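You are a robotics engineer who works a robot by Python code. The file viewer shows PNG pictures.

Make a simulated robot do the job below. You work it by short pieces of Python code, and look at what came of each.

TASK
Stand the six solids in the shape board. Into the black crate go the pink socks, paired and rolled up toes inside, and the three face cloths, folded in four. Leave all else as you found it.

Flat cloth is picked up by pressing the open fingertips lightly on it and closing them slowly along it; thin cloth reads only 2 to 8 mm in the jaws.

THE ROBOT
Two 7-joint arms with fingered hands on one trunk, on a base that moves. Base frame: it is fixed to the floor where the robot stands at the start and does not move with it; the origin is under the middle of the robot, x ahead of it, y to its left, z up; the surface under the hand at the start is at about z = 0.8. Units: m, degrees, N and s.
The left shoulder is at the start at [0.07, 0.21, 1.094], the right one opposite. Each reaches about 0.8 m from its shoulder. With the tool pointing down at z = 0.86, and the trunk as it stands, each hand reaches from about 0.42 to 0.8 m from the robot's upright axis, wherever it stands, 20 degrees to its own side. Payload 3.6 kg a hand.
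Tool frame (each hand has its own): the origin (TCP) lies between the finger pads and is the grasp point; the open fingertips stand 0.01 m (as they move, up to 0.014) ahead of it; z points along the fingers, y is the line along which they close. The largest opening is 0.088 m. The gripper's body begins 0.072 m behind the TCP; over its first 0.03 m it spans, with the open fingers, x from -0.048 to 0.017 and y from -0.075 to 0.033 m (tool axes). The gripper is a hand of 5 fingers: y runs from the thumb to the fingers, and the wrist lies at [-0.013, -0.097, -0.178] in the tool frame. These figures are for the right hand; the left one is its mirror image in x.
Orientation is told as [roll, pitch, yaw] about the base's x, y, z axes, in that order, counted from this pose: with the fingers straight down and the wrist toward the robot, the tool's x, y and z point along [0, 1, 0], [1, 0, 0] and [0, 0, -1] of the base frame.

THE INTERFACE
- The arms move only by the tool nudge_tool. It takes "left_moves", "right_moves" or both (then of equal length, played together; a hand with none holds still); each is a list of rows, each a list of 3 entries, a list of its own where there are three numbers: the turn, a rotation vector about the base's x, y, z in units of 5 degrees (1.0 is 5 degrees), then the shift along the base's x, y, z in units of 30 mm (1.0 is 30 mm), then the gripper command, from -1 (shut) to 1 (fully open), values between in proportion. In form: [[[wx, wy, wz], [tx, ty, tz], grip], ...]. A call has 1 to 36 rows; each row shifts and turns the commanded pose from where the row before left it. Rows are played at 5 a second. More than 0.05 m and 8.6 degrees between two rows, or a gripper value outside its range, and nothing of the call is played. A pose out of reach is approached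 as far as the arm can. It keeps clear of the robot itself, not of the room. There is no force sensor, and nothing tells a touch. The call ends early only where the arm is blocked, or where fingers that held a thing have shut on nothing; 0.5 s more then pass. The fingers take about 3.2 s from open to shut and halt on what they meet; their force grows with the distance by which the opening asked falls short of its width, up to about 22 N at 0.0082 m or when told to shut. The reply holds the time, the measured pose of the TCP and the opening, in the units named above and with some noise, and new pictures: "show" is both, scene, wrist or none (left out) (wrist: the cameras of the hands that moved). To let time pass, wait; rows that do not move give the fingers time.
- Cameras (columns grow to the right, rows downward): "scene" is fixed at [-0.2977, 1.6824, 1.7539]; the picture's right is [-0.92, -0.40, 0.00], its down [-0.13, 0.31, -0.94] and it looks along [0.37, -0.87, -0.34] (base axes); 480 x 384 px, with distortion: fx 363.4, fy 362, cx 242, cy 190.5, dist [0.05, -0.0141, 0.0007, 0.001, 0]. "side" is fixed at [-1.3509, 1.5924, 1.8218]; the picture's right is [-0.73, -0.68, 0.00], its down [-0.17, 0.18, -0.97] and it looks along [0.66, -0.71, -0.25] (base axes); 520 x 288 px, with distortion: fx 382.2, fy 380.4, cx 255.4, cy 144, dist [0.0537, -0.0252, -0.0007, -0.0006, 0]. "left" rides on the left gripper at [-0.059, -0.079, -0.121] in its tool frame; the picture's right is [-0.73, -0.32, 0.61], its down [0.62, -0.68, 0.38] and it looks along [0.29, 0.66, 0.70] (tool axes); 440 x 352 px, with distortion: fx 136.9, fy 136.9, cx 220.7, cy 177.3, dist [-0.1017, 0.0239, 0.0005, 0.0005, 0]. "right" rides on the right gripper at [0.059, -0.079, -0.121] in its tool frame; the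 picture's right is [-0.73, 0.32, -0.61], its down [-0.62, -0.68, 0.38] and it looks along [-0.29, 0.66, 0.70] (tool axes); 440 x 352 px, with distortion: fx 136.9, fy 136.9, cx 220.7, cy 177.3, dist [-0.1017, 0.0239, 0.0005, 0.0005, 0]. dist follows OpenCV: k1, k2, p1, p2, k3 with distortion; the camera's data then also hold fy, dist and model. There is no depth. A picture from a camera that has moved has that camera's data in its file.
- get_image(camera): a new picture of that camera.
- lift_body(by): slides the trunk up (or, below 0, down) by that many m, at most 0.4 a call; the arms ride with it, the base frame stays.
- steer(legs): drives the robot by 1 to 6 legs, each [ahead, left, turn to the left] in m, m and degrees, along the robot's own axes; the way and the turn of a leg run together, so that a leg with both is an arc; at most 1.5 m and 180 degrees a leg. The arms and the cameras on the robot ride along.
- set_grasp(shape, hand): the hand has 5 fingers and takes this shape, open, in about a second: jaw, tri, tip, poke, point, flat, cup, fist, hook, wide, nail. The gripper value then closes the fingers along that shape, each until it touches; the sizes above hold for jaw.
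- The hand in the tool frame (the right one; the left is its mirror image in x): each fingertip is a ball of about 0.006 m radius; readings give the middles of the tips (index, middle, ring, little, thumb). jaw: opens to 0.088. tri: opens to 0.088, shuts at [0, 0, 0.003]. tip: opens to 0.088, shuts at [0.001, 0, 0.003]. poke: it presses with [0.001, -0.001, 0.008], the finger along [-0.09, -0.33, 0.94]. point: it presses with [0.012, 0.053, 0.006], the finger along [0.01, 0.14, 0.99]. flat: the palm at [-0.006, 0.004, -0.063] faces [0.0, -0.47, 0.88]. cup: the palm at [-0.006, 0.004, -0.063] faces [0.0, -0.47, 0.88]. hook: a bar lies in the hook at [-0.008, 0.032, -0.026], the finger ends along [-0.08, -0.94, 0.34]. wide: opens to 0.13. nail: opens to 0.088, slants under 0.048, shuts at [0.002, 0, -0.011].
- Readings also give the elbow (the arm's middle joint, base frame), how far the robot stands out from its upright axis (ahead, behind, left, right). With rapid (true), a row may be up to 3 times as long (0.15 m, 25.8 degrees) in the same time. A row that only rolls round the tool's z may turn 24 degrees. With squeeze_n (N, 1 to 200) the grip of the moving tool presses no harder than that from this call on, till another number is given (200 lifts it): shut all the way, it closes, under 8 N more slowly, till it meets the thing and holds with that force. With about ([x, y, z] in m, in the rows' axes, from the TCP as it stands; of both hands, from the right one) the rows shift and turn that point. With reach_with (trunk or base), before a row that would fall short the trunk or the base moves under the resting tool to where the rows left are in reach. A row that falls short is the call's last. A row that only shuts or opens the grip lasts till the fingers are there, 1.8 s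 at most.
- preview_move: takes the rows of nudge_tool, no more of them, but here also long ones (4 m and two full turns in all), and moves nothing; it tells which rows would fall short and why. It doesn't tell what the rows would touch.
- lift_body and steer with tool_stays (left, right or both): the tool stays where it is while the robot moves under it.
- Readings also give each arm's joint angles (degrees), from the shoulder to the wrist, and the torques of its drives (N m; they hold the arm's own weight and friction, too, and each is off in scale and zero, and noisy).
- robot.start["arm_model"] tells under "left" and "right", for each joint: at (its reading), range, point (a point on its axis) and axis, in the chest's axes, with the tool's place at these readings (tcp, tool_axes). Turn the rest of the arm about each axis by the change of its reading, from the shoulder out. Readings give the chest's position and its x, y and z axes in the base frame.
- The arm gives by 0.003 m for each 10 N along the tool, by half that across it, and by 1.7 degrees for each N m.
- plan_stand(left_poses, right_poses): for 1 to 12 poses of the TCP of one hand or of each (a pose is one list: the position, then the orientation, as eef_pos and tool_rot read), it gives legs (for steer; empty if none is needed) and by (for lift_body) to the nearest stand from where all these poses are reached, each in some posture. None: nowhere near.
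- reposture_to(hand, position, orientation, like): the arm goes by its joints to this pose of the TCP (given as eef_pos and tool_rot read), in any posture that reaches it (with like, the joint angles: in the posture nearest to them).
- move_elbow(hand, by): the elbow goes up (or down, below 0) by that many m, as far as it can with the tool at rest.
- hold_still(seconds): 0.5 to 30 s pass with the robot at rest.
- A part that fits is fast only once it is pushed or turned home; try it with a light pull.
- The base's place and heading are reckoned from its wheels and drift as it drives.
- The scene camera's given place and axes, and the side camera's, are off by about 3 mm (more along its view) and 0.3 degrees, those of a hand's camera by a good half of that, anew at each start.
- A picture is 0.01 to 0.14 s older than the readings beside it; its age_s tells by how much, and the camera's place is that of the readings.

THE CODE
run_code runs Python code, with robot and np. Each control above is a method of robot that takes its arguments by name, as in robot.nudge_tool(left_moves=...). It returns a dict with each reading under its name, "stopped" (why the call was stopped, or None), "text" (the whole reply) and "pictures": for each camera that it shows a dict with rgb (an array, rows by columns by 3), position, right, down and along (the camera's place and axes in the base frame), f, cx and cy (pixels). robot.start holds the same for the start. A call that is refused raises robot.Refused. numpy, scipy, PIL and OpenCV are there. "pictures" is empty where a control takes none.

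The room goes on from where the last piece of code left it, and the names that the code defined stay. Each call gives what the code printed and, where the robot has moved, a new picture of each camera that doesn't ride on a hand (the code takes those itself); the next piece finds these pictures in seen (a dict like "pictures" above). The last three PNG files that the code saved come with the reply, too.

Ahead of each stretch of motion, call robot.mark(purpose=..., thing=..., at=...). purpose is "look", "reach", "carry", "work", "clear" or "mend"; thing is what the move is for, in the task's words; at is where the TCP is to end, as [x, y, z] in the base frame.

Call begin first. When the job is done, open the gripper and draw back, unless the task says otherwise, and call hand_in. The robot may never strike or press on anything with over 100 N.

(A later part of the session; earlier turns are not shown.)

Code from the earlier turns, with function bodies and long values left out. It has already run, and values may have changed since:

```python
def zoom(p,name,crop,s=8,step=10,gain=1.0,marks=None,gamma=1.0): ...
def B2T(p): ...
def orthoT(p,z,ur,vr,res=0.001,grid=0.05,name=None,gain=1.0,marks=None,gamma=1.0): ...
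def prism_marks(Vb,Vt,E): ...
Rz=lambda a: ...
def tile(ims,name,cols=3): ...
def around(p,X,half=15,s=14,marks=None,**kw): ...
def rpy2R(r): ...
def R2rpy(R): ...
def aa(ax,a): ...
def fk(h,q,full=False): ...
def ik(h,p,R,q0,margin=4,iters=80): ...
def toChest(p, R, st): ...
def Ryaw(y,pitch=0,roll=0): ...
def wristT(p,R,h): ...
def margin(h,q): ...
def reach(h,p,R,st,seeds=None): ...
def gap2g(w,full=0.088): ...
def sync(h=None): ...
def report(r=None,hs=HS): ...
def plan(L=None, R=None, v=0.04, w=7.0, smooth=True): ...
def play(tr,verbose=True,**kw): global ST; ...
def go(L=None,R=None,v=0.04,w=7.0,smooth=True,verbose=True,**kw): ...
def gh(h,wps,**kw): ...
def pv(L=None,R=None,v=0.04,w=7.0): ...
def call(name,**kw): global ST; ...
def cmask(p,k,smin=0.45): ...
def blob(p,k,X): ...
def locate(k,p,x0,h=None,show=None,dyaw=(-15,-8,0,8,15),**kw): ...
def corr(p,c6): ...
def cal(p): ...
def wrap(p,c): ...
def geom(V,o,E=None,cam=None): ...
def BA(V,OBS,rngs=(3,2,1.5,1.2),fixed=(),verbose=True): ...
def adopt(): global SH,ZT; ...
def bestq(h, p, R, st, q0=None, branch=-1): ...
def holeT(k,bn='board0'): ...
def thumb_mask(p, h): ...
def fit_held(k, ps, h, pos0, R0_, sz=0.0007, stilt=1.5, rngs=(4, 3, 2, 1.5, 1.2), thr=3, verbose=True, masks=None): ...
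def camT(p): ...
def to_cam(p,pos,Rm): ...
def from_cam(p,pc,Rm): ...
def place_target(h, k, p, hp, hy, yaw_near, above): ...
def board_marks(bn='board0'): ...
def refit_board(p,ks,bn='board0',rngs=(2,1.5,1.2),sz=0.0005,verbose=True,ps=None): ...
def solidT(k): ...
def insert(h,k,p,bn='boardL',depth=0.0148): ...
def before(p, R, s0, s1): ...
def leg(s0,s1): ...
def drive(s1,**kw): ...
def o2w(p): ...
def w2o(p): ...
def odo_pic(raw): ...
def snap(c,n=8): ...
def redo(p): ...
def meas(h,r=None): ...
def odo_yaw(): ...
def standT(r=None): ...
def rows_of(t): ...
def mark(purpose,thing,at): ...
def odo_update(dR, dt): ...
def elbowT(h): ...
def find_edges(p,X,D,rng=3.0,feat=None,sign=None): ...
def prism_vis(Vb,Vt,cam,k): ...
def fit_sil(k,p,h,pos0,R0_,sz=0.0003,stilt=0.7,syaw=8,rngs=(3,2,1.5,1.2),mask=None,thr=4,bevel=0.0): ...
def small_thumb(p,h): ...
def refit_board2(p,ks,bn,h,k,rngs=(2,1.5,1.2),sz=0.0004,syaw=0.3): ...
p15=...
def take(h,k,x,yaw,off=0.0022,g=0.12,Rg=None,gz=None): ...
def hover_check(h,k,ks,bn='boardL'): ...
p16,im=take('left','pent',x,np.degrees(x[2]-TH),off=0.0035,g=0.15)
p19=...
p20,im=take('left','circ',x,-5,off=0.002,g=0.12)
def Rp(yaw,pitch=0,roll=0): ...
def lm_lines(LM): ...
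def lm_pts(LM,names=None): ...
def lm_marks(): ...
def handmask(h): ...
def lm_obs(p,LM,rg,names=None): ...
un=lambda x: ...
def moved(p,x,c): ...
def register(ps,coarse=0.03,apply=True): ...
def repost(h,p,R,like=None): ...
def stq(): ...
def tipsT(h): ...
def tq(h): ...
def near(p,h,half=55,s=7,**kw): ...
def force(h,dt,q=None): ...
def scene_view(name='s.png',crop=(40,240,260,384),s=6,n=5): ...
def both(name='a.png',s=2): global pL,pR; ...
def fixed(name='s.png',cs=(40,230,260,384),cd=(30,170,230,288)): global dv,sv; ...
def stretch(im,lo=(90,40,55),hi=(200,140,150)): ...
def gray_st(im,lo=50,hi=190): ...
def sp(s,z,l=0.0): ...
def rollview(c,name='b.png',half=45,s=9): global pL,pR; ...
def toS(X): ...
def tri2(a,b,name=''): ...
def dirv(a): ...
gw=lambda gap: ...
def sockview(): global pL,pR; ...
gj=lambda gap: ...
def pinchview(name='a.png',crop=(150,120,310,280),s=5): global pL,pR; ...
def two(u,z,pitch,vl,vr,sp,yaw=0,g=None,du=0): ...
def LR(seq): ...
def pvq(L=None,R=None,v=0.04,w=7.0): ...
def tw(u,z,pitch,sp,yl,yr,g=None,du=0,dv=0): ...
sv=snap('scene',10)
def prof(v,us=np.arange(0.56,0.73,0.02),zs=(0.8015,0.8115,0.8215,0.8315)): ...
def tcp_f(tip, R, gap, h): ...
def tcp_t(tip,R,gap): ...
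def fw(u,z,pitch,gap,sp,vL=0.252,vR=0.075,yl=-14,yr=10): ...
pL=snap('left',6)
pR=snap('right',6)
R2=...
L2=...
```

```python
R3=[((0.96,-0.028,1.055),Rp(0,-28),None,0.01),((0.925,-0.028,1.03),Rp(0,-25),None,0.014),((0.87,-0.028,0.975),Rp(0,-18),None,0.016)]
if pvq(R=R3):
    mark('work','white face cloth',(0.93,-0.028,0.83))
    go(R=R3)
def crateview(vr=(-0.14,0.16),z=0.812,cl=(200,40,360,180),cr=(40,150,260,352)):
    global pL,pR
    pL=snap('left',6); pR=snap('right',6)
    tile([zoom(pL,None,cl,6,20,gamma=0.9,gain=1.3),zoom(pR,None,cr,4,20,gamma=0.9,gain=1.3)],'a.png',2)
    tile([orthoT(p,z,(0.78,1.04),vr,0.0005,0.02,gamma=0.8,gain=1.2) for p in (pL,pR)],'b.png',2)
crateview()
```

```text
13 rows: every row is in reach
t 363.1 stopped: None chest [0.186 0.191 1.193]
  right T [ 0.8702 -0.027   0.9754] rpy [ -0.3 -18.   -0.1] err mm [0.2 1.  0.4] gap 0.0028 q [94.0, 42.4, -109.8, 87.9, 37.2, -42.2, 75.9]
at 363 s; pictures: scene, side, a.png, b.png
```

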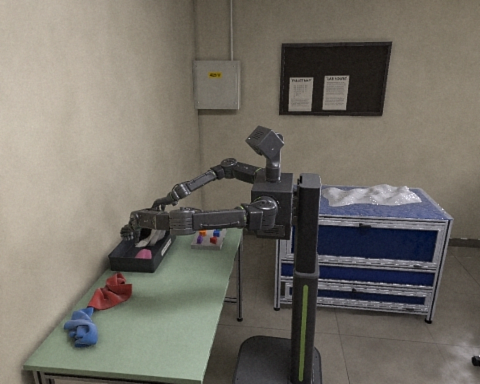

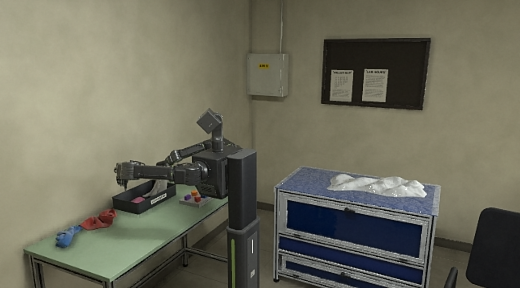

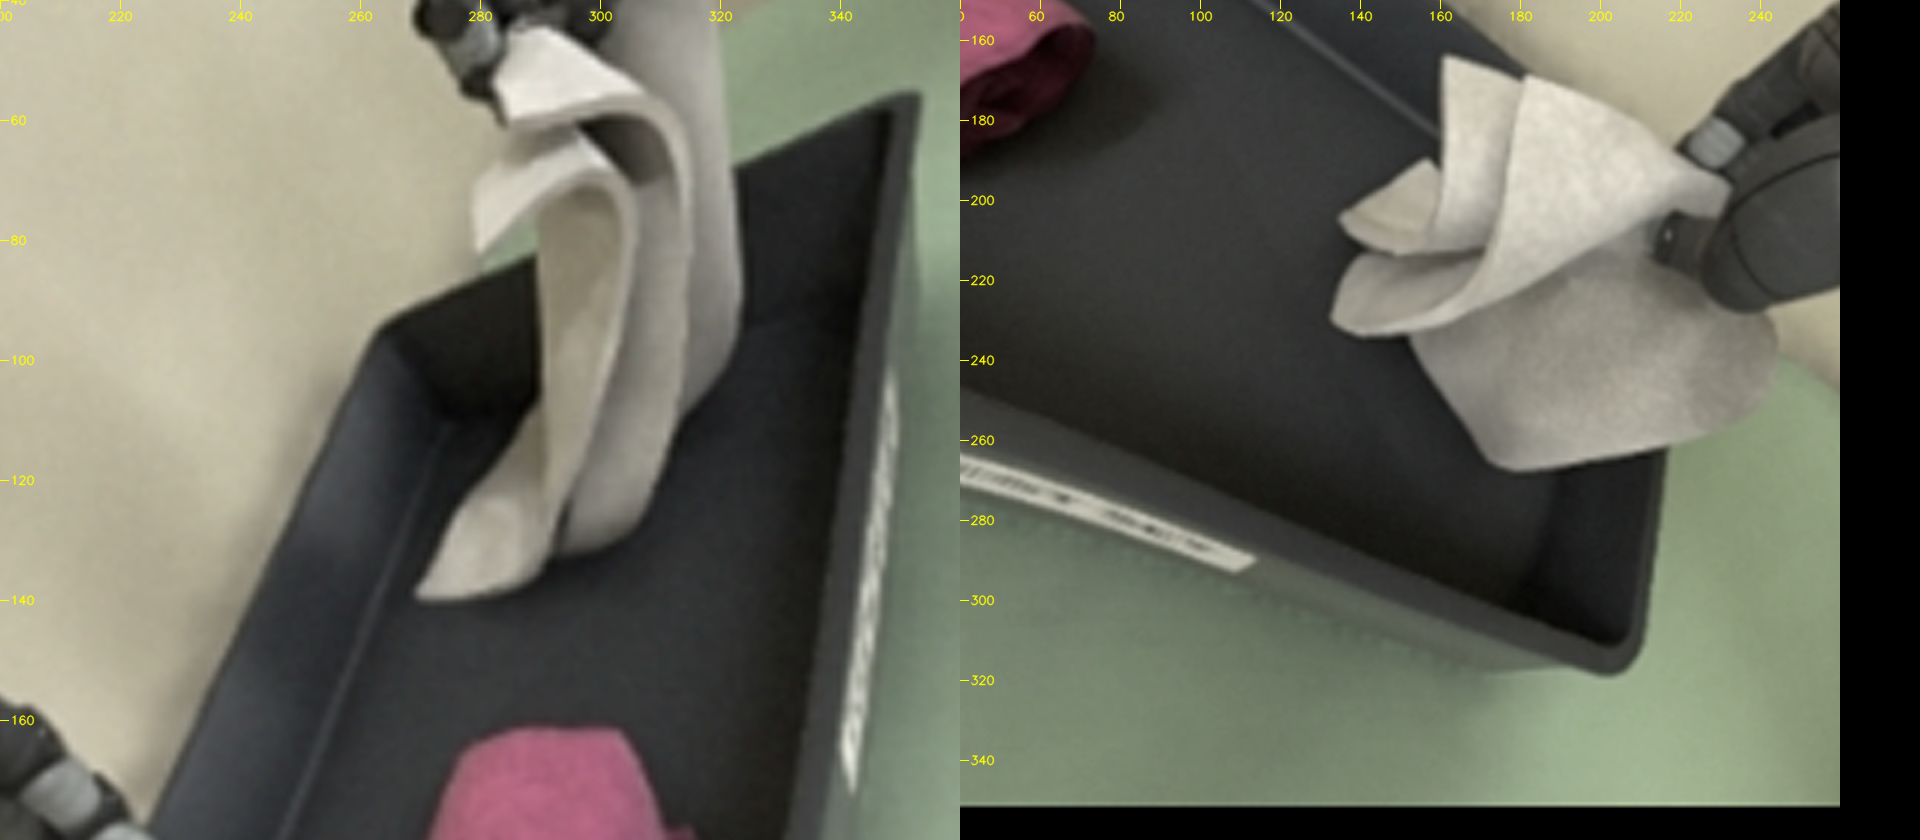

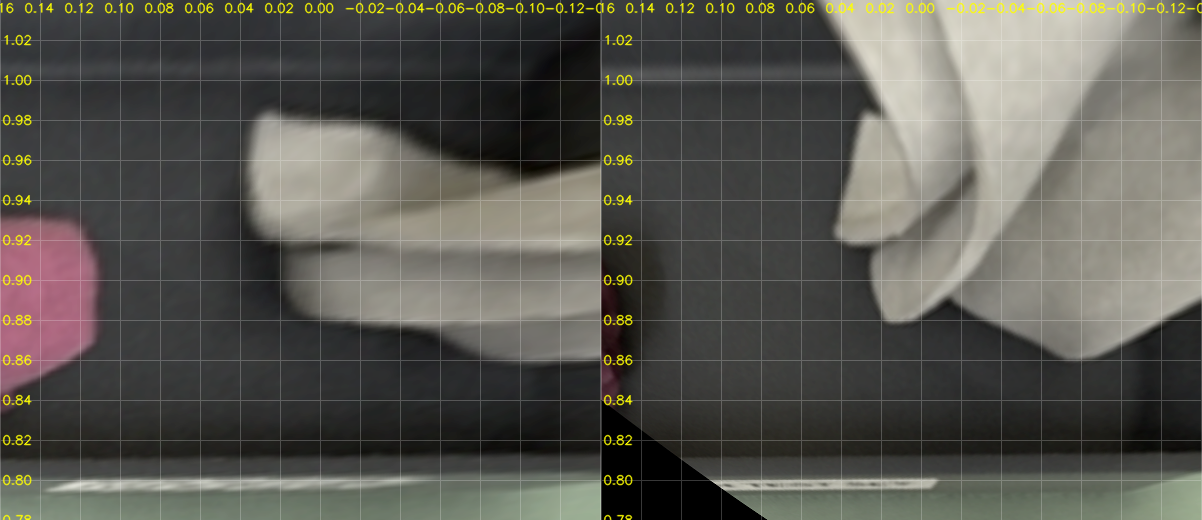

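```python
R3=[((0.828,-0.028,0.93),Rp(0,-10),None,0.016),((0.835,-0.028,0.91),Rp(0,-5),None,0.012),((0.885,-0.028,0.885),Rp(0,0),None,0.014)]
if pvq(R=R3+[((0.925,-0.028,0.84),Rp(0,-3),None,0.014)]):
    go(R=R3); crateview()
```

```text
15 rows: every row is in reach
t 365.9 stopped: None chest [0.186 0.191 1.191]
  right T [ 0.8855 -0.0266  0.8854] rpy [ 0.1  0.1 -0.1] err mm [0.5 1.4 0.4] gap 0.0028 q [88.5, 28.4, -114.7, 60.7, 73.6, -37.1, 46.6]
at 366 s; pictures: scene, side, a.png, b.png
```

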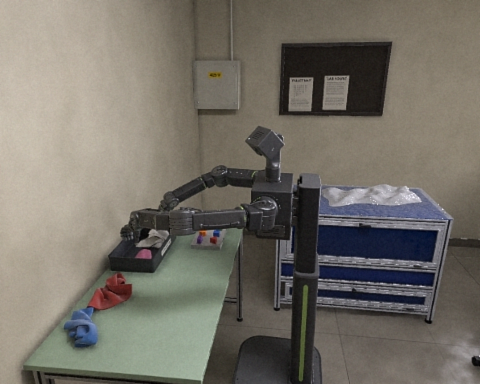

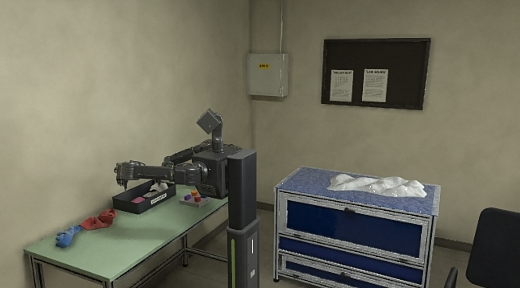

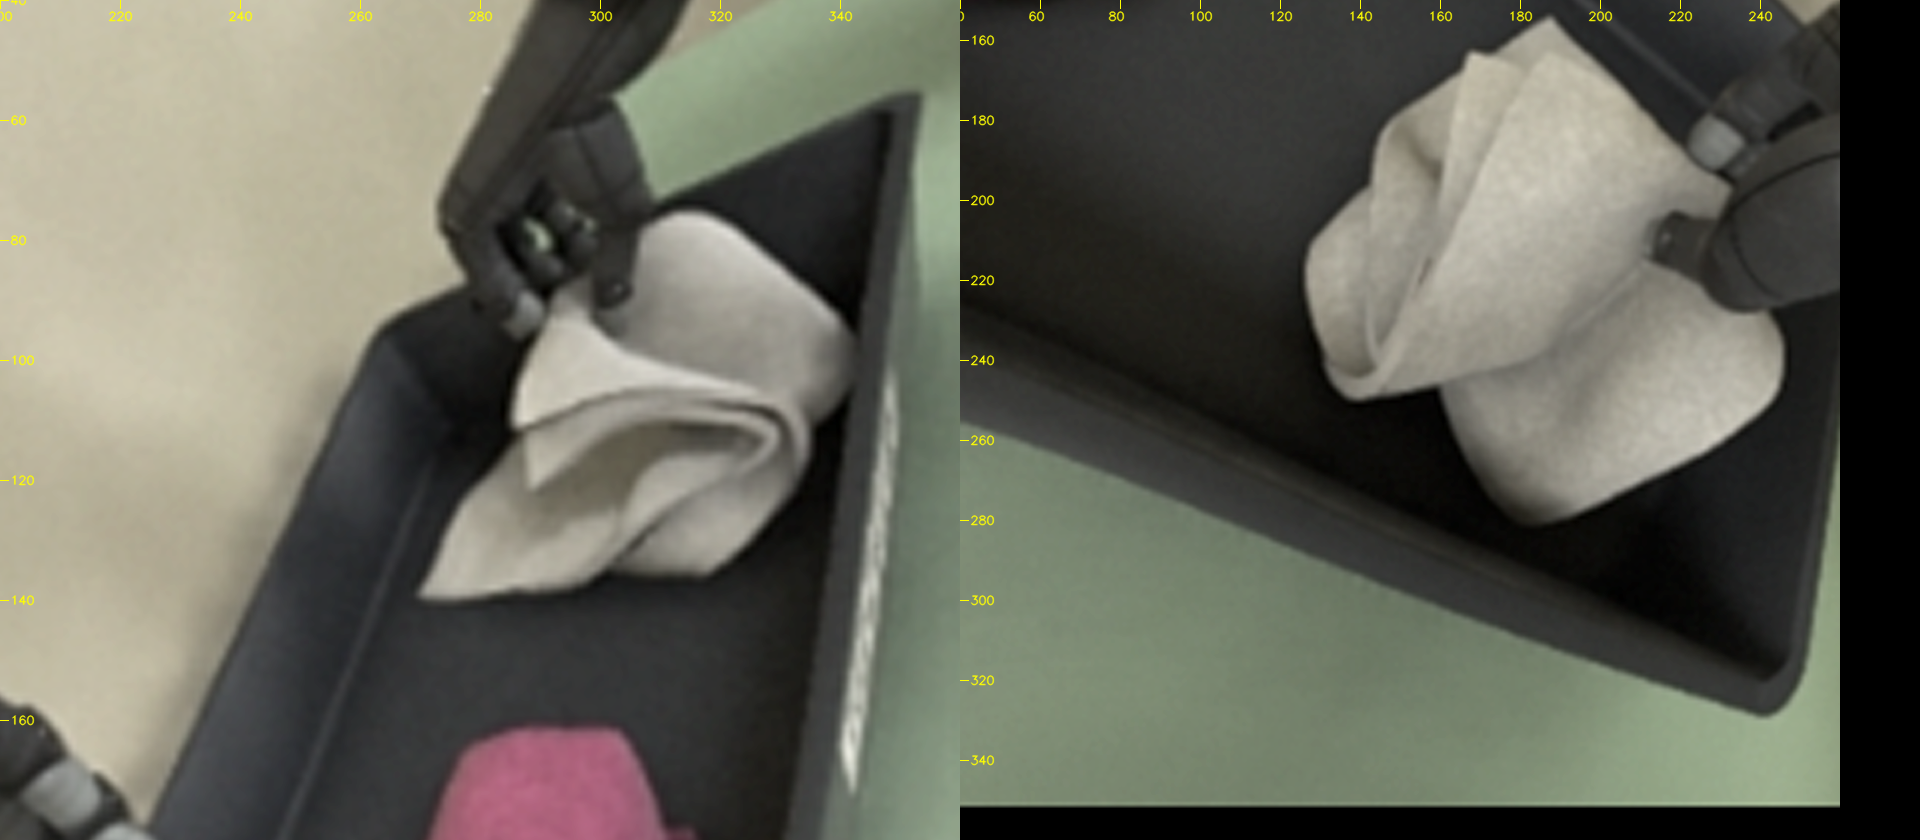

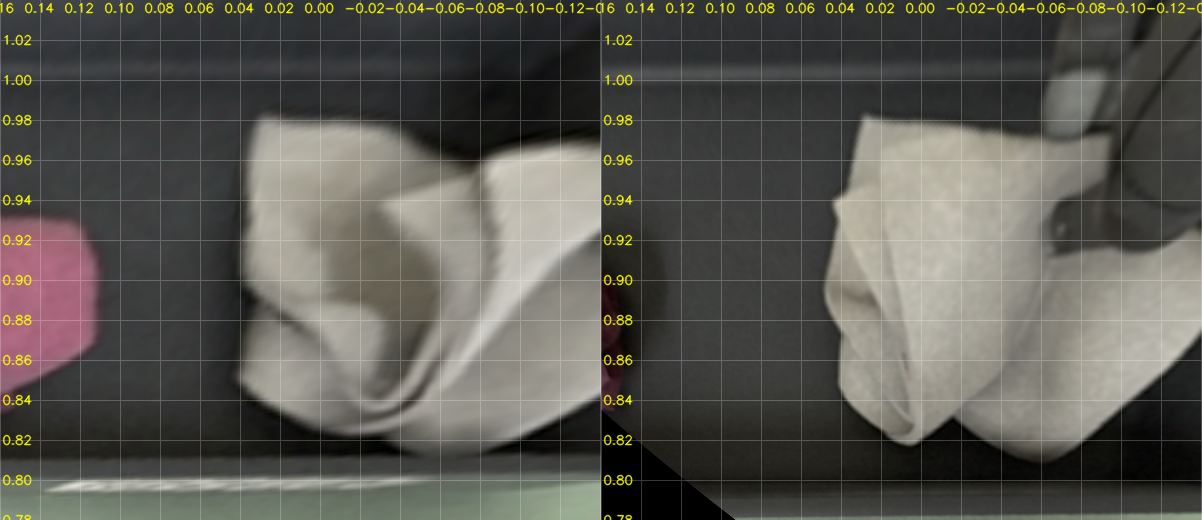

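```python
R3=[((0.92,-0.028,0.865),Rp(0,-2),None,0.012),((0.94,-0.028,0.84),Rp(0,-6),None,0.01)]
if pvq(R=R3):
    go(R=R3); crateview(z=0.82)
```

```text
8 rows: every row is in reach
t 368.7 stopped: None chest [0.186 0.192 1.191]
  right T [ 0.9423 -0.0272  0.8392] rpy [ 0.1 -5.8  0. ] err mm [ 2.3  0.8 -0.8] gap 0.0028 q [74.6, 11.1, -103.3, 21.2, 87.7, -27.8, 16.9]
at 369 s; pictures: scene, side, a.png, b.png
```

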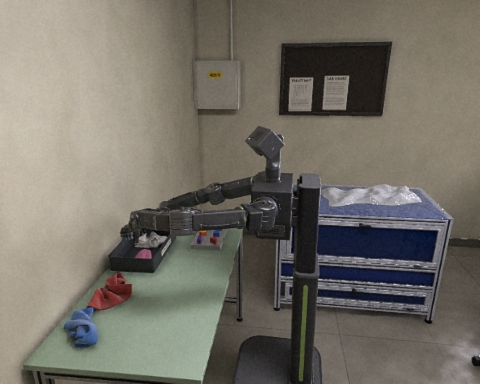

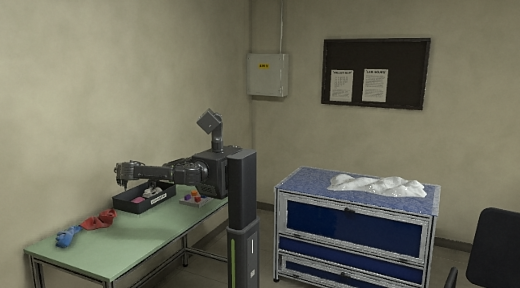

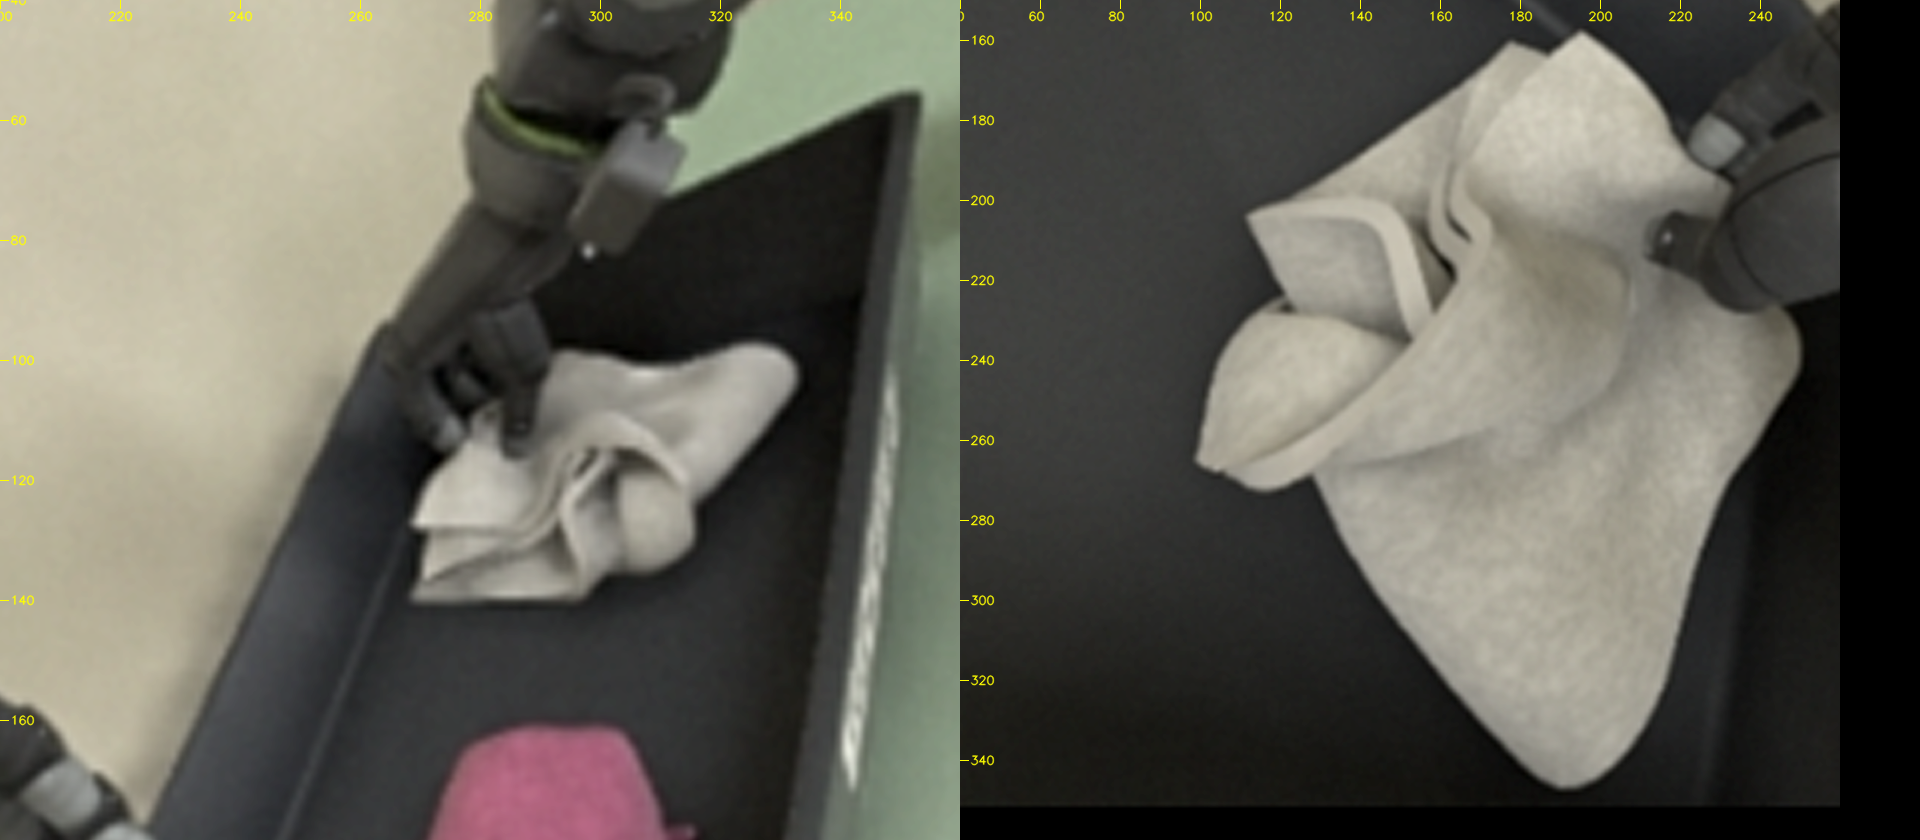

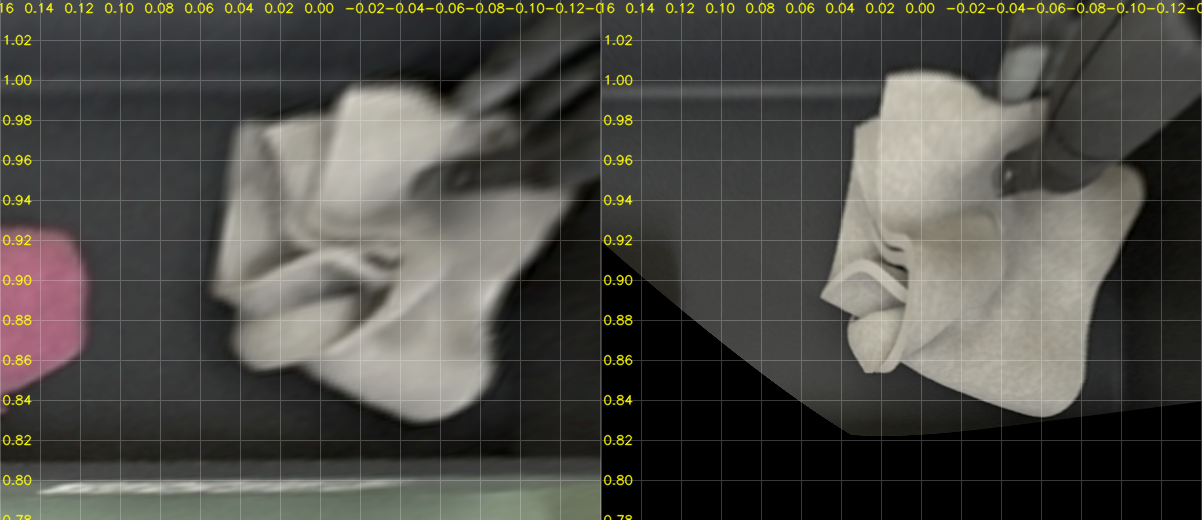

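```python
R3=[((0.943,-0.028,0.831),Rp(0,-8),None,2),((0.944,-0.028,0.832),Rp(0,-10),gj(0.04),5)]
if pvq(R=R3):
    go(R=R3,smooth=False); print(tipsT('right')); crateview(z=0.82)
```

```text
7 rows: every row is in reach
t 370.8 stopped: None chest [0.186 0.192 1.191]
  right T [ 0.9458 -0.0264  0.8328] rpy [ -0.3 -10.   -0.2] err mm [1.8 1.6 0.8] gap 0.0456 q [74.5, 12.9, -108.0, 25.9, 80.0, -22.0, 28.9]
[[ 0.9714 -0.0214  0.8345]
 [ 0.9719 -0.0362  0.8341]
 [ 0.9714 -0.0492  0.8368]
 [ 0.9721 -0.0621  0.8472]
 [ 0.9132 -0.0267  0.8252]]
at 371 s; pictures: scene, side, a.png, b.png
```

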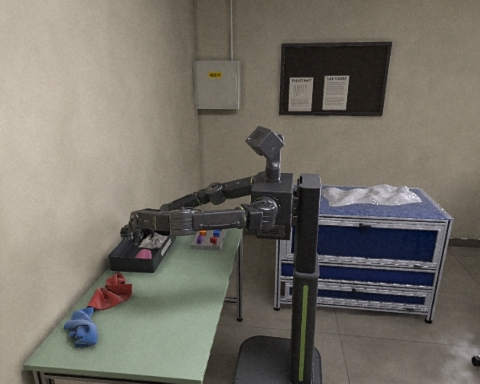

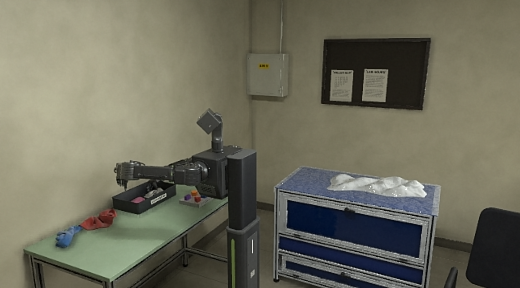

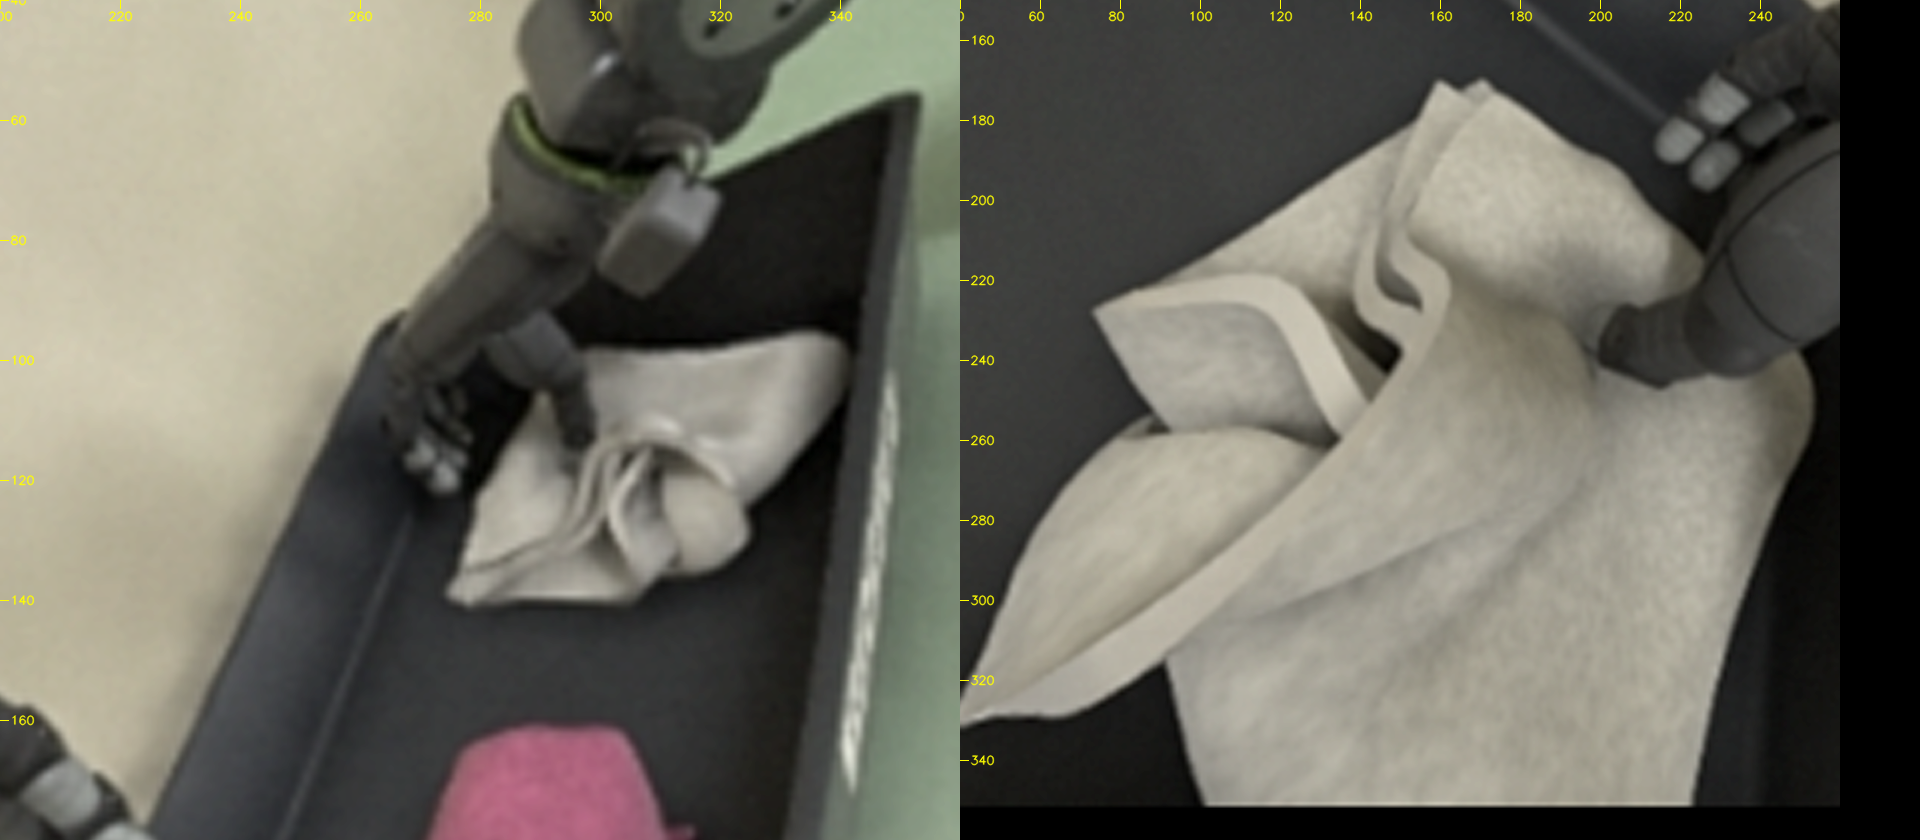

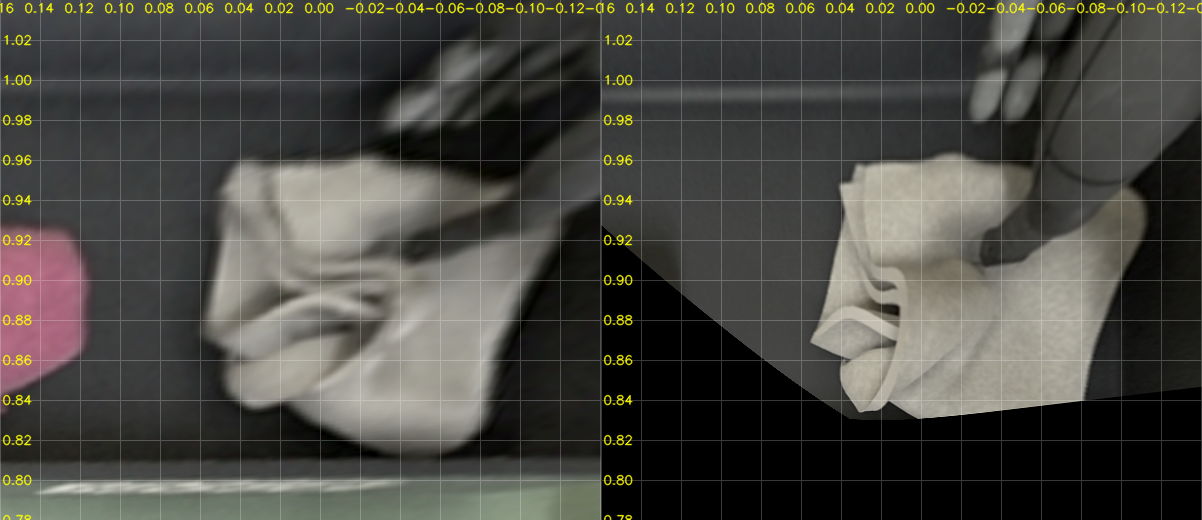

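```python
tri2((161,220),(308,111),'apex'); tri2((120,221),(302,120),'inner bend'); tri2((73,228),(306,139.5),'inner base'); tri2((40,330),(324,127),'outer near'); tri2((160,171),(274.5,138),'corner inner'); tri2((172,172),(278,135),'corner top')
tile([zoom(pL,None,(260,85,350,150),12,10,gamma=1.0,gain=1.3)],'a.png',1)
```

```text
apex T [0.8683 0.0214 0.8752] s,l,z [ 0.0976 -0.605   0.8752] [array([-13.3,  19.1]), array([-4.5, -0.3])]
inner bend T [0.8728 0.035  0.862 ] s,l,z [ 0.1089 -0.5961  0.862 ] [array([-0.1,  0.1]), array([-0.,  0.])]
inner base T [0.8703 0.0559 0.8196] s,l,z [ 0.1183 -0.5773  0.8196] [array([ 1.7, -2.3]), array([ 0.7, -0.1])]
outer near T [0.8358 0.0308 0.8265] s,l,z [ 0.0758 -0.5792  0.8265] [array([ 2.4, -3.6]), array([ 0.4, -0.2])]
corner inner T [0.9535 0.0398 0.8201] s,l,z [ 0.1788 -0.6366  0.8201] [array([ 3.2, -3.4]), array([1.7, 0.6])]
corner top T [0.9505 0.03   0.8244] s,l,z [ 0.1709 -0.6432  0.8244] [array([-1.,  1.]), array([-0.5, -0.2])]
at 371 s; pictures: a.png
```

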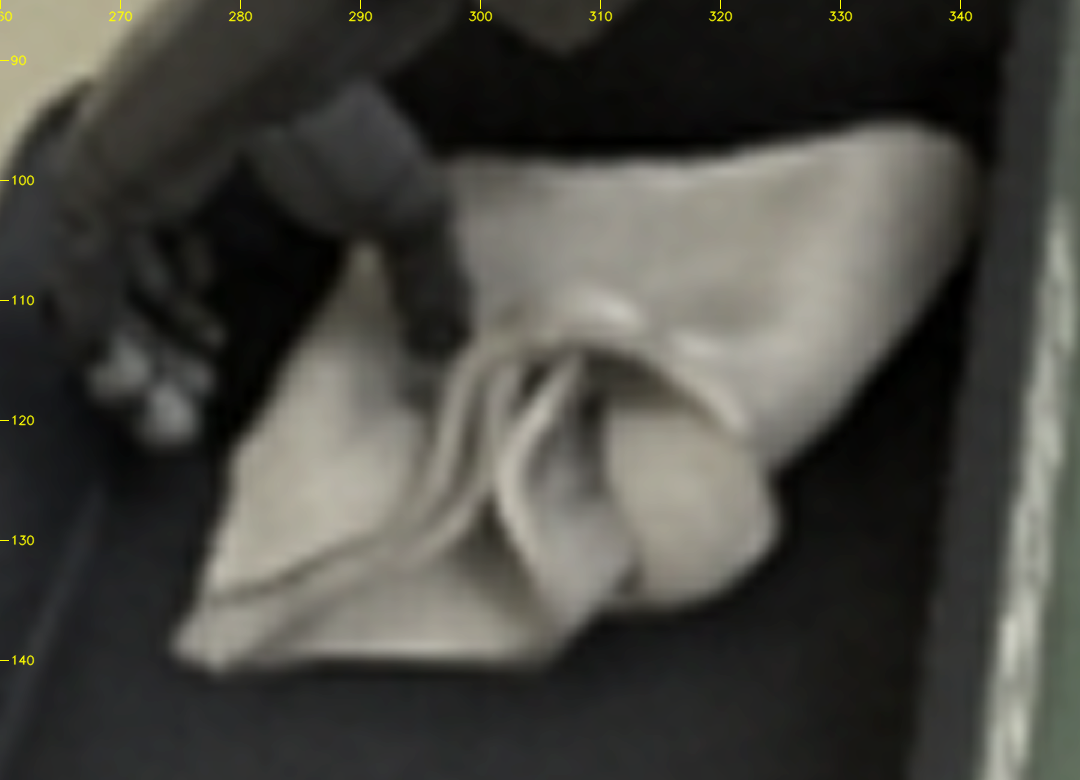

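```python
gp=0.045
def thw(p,Rm,sp): return (tcp_t(p,Rm,gp),Rm,None,sp)
R3=[thw((0.912,-0.026,0.843),Rp(0,-12),0.01),thw((0.88,0.012,0.85),Rp(-5,-12),0.01),thw((0.853,0.055,0.842),Rp(-10,-6),0.01),thw((0.845,0.075,0.835),Rp(-10,-4),0.01)]
if pvq(R=R3):
    mark('work','white face cloth',R3[-1][0])
    go(R=R3); print(tipsT('right')); crateview(z=0.82,cl=(230,60,360,180),cr=(120,140,340,352))
```

```text
15 rows: every row is in reach
t 374.6 stopped: None chest [0.186 0.192 1.193]
  right T [0.8733 0.071  0.8398] rpy [ -0.3  -4.2 -10. ] err mm [-0.   1.   0.8] gap 0.0392 q [83.1, 16.0, -115.9, 61.7, 49.8, -46.1, 82.9]
[[0.8994 0.0715 0.8389]
 [0.8973 0.0568 0.8385]
 [0.895  0.044  0.8412]
 [0.8945 0.0311 0.8514]
 [0.8481 0.0744 0.8347]]
at 375 s; pictures: scene, side, a.png, b.png
```

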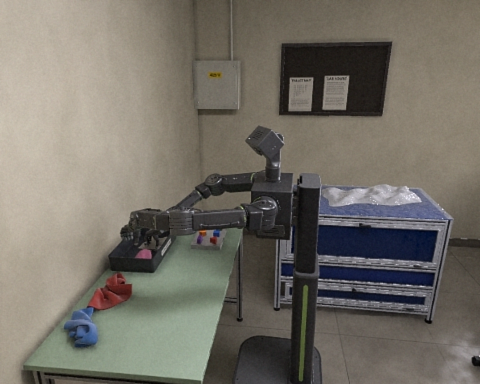

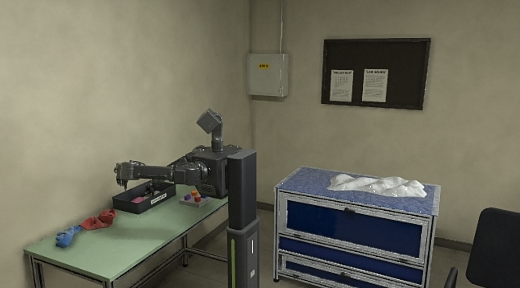

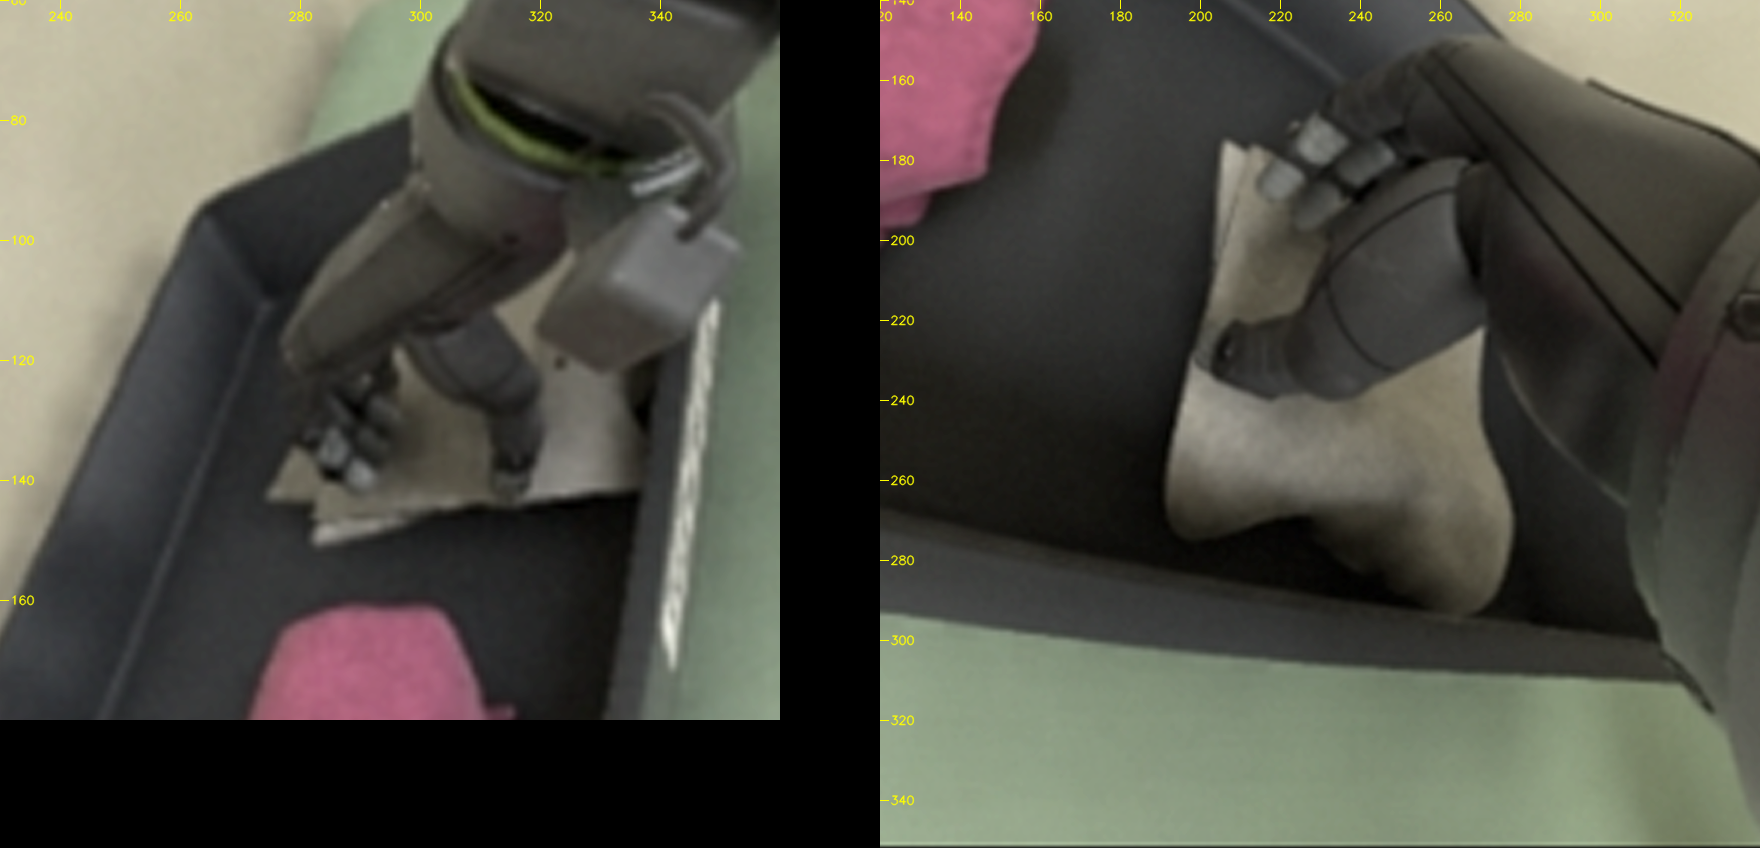

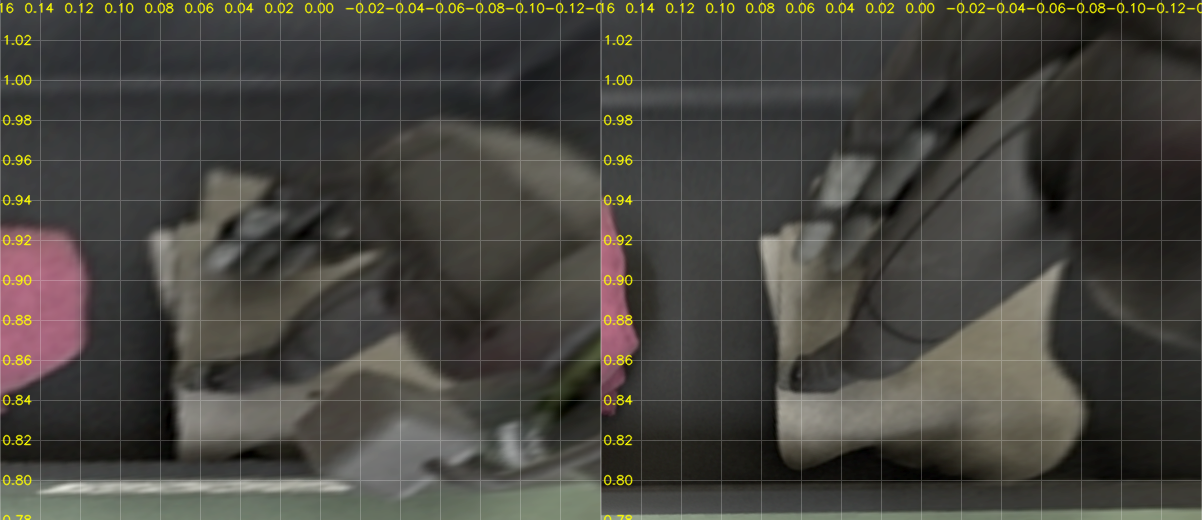

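```python
R3=[((0.875,0.07,0.875),Rp(-5,-6),None,0.015),((0.86,0.0,0.94),Rp(0,-5),None,0.025)]
if pvq(R=R3):
    mark('clear','white face cloth',R3[-1][0])
    go(R=R3); crateview(z=0.82,cl=(230,60,360,180),cr=(100,130,300,330))
```

```text
7 rows: every row is in reach
t 376.7 stopped: None chest [0.186 0.191 1.194]
  right T [0.8592 0.0015 0.9407] rpy [-0.2 -5.2 -0.1] err mm [-0.8  1.5  0.7] gap 0.0392 q [96.0, 34.2, -115.3, 80.3, 58.0, -43.1, 65.7]
at 377 s; pictures: scene, side, a.png, b.png
```

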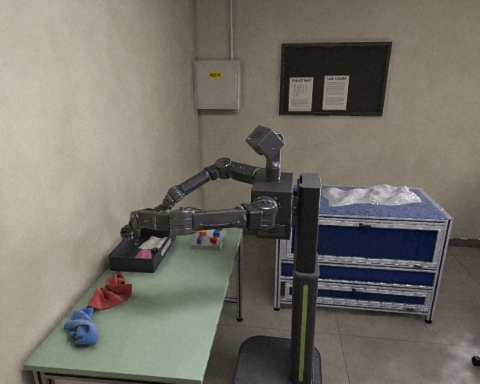

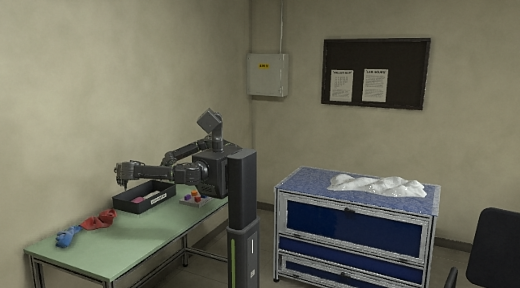

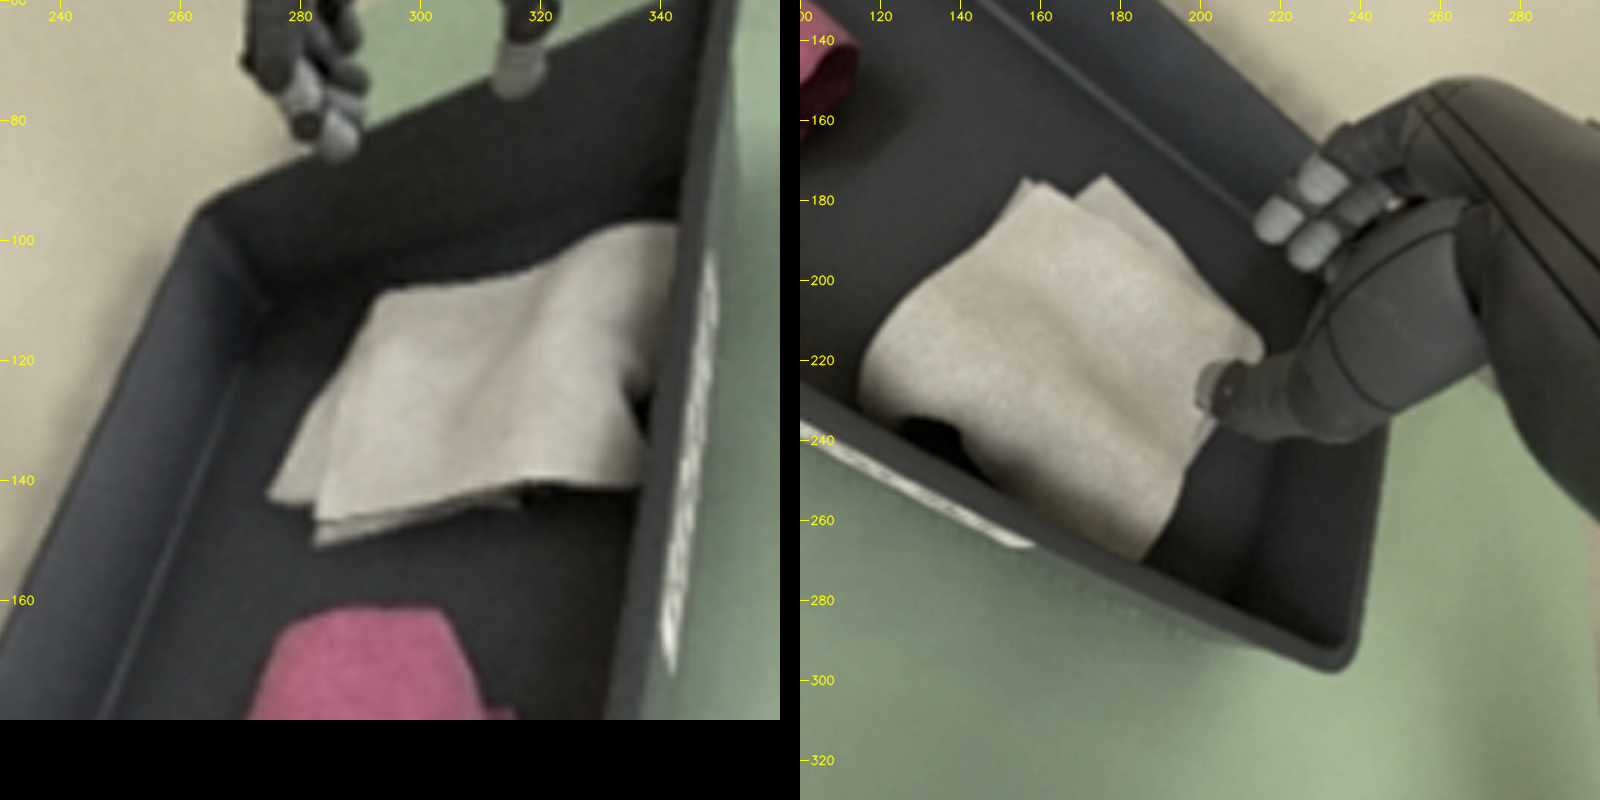

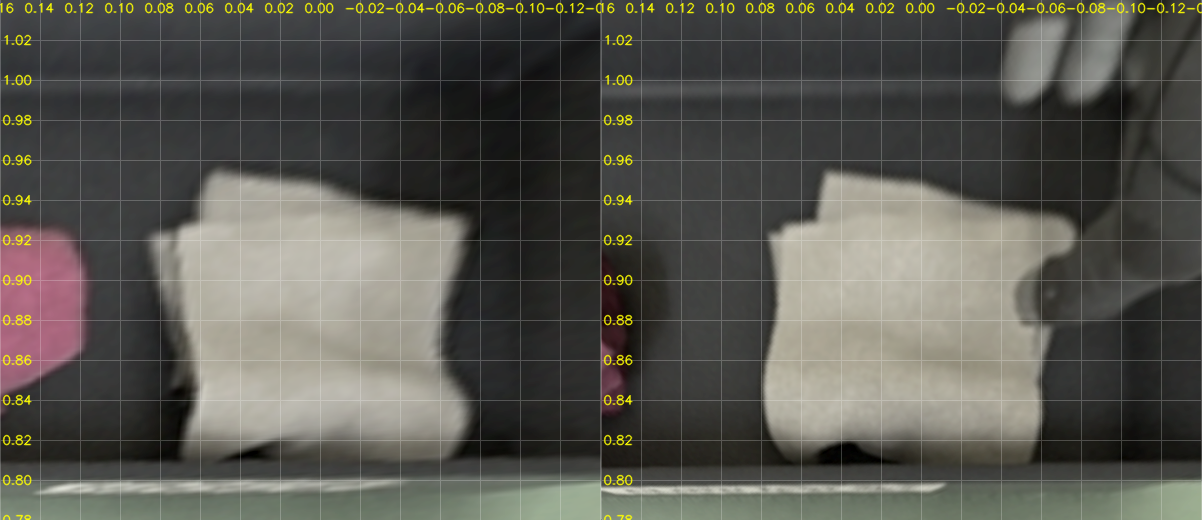

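```python
pW_L,pW_R=pL,pR
sv=snap('scene',12); dv=snap('side',12)
tile([zoom(p20,None,(195,15,385,190),5,20,gain=1.25,gamma=0.85),zoom(p19,None,(215,55,365,200),6,20,gain=1.25,gamma=0.85)],'a.png',2)
tile([zoom(p16,None,(120,200,250,335),7,20,gain=1.25,gamma=0.85),zoom(pL,None,(160,230,290,352),7,20,gain=1.25,gamma=0.85)],'b.png',2)
tile([zoom(sv,None,(55,262,140,352),11,10,gain=1.2,gamma=0.85),zoom(p15,None,(0,0,440,352),2,40,gain=1.2,gamma=0.85)],'c.png',2)
for n in (15,16,19,20): p=globals()['p%d'%n]; print(n,B2T(p['position']))
```

```text
15 [0.7247 0.3974 1.0068]
16 [0.7296 0.3962 0.9581]
19 [0.769  0.5167 1.0056]
20 [0.7734 0.5169 0.9569]
at 377 s; pictures: a.png, b.png, c.png
```

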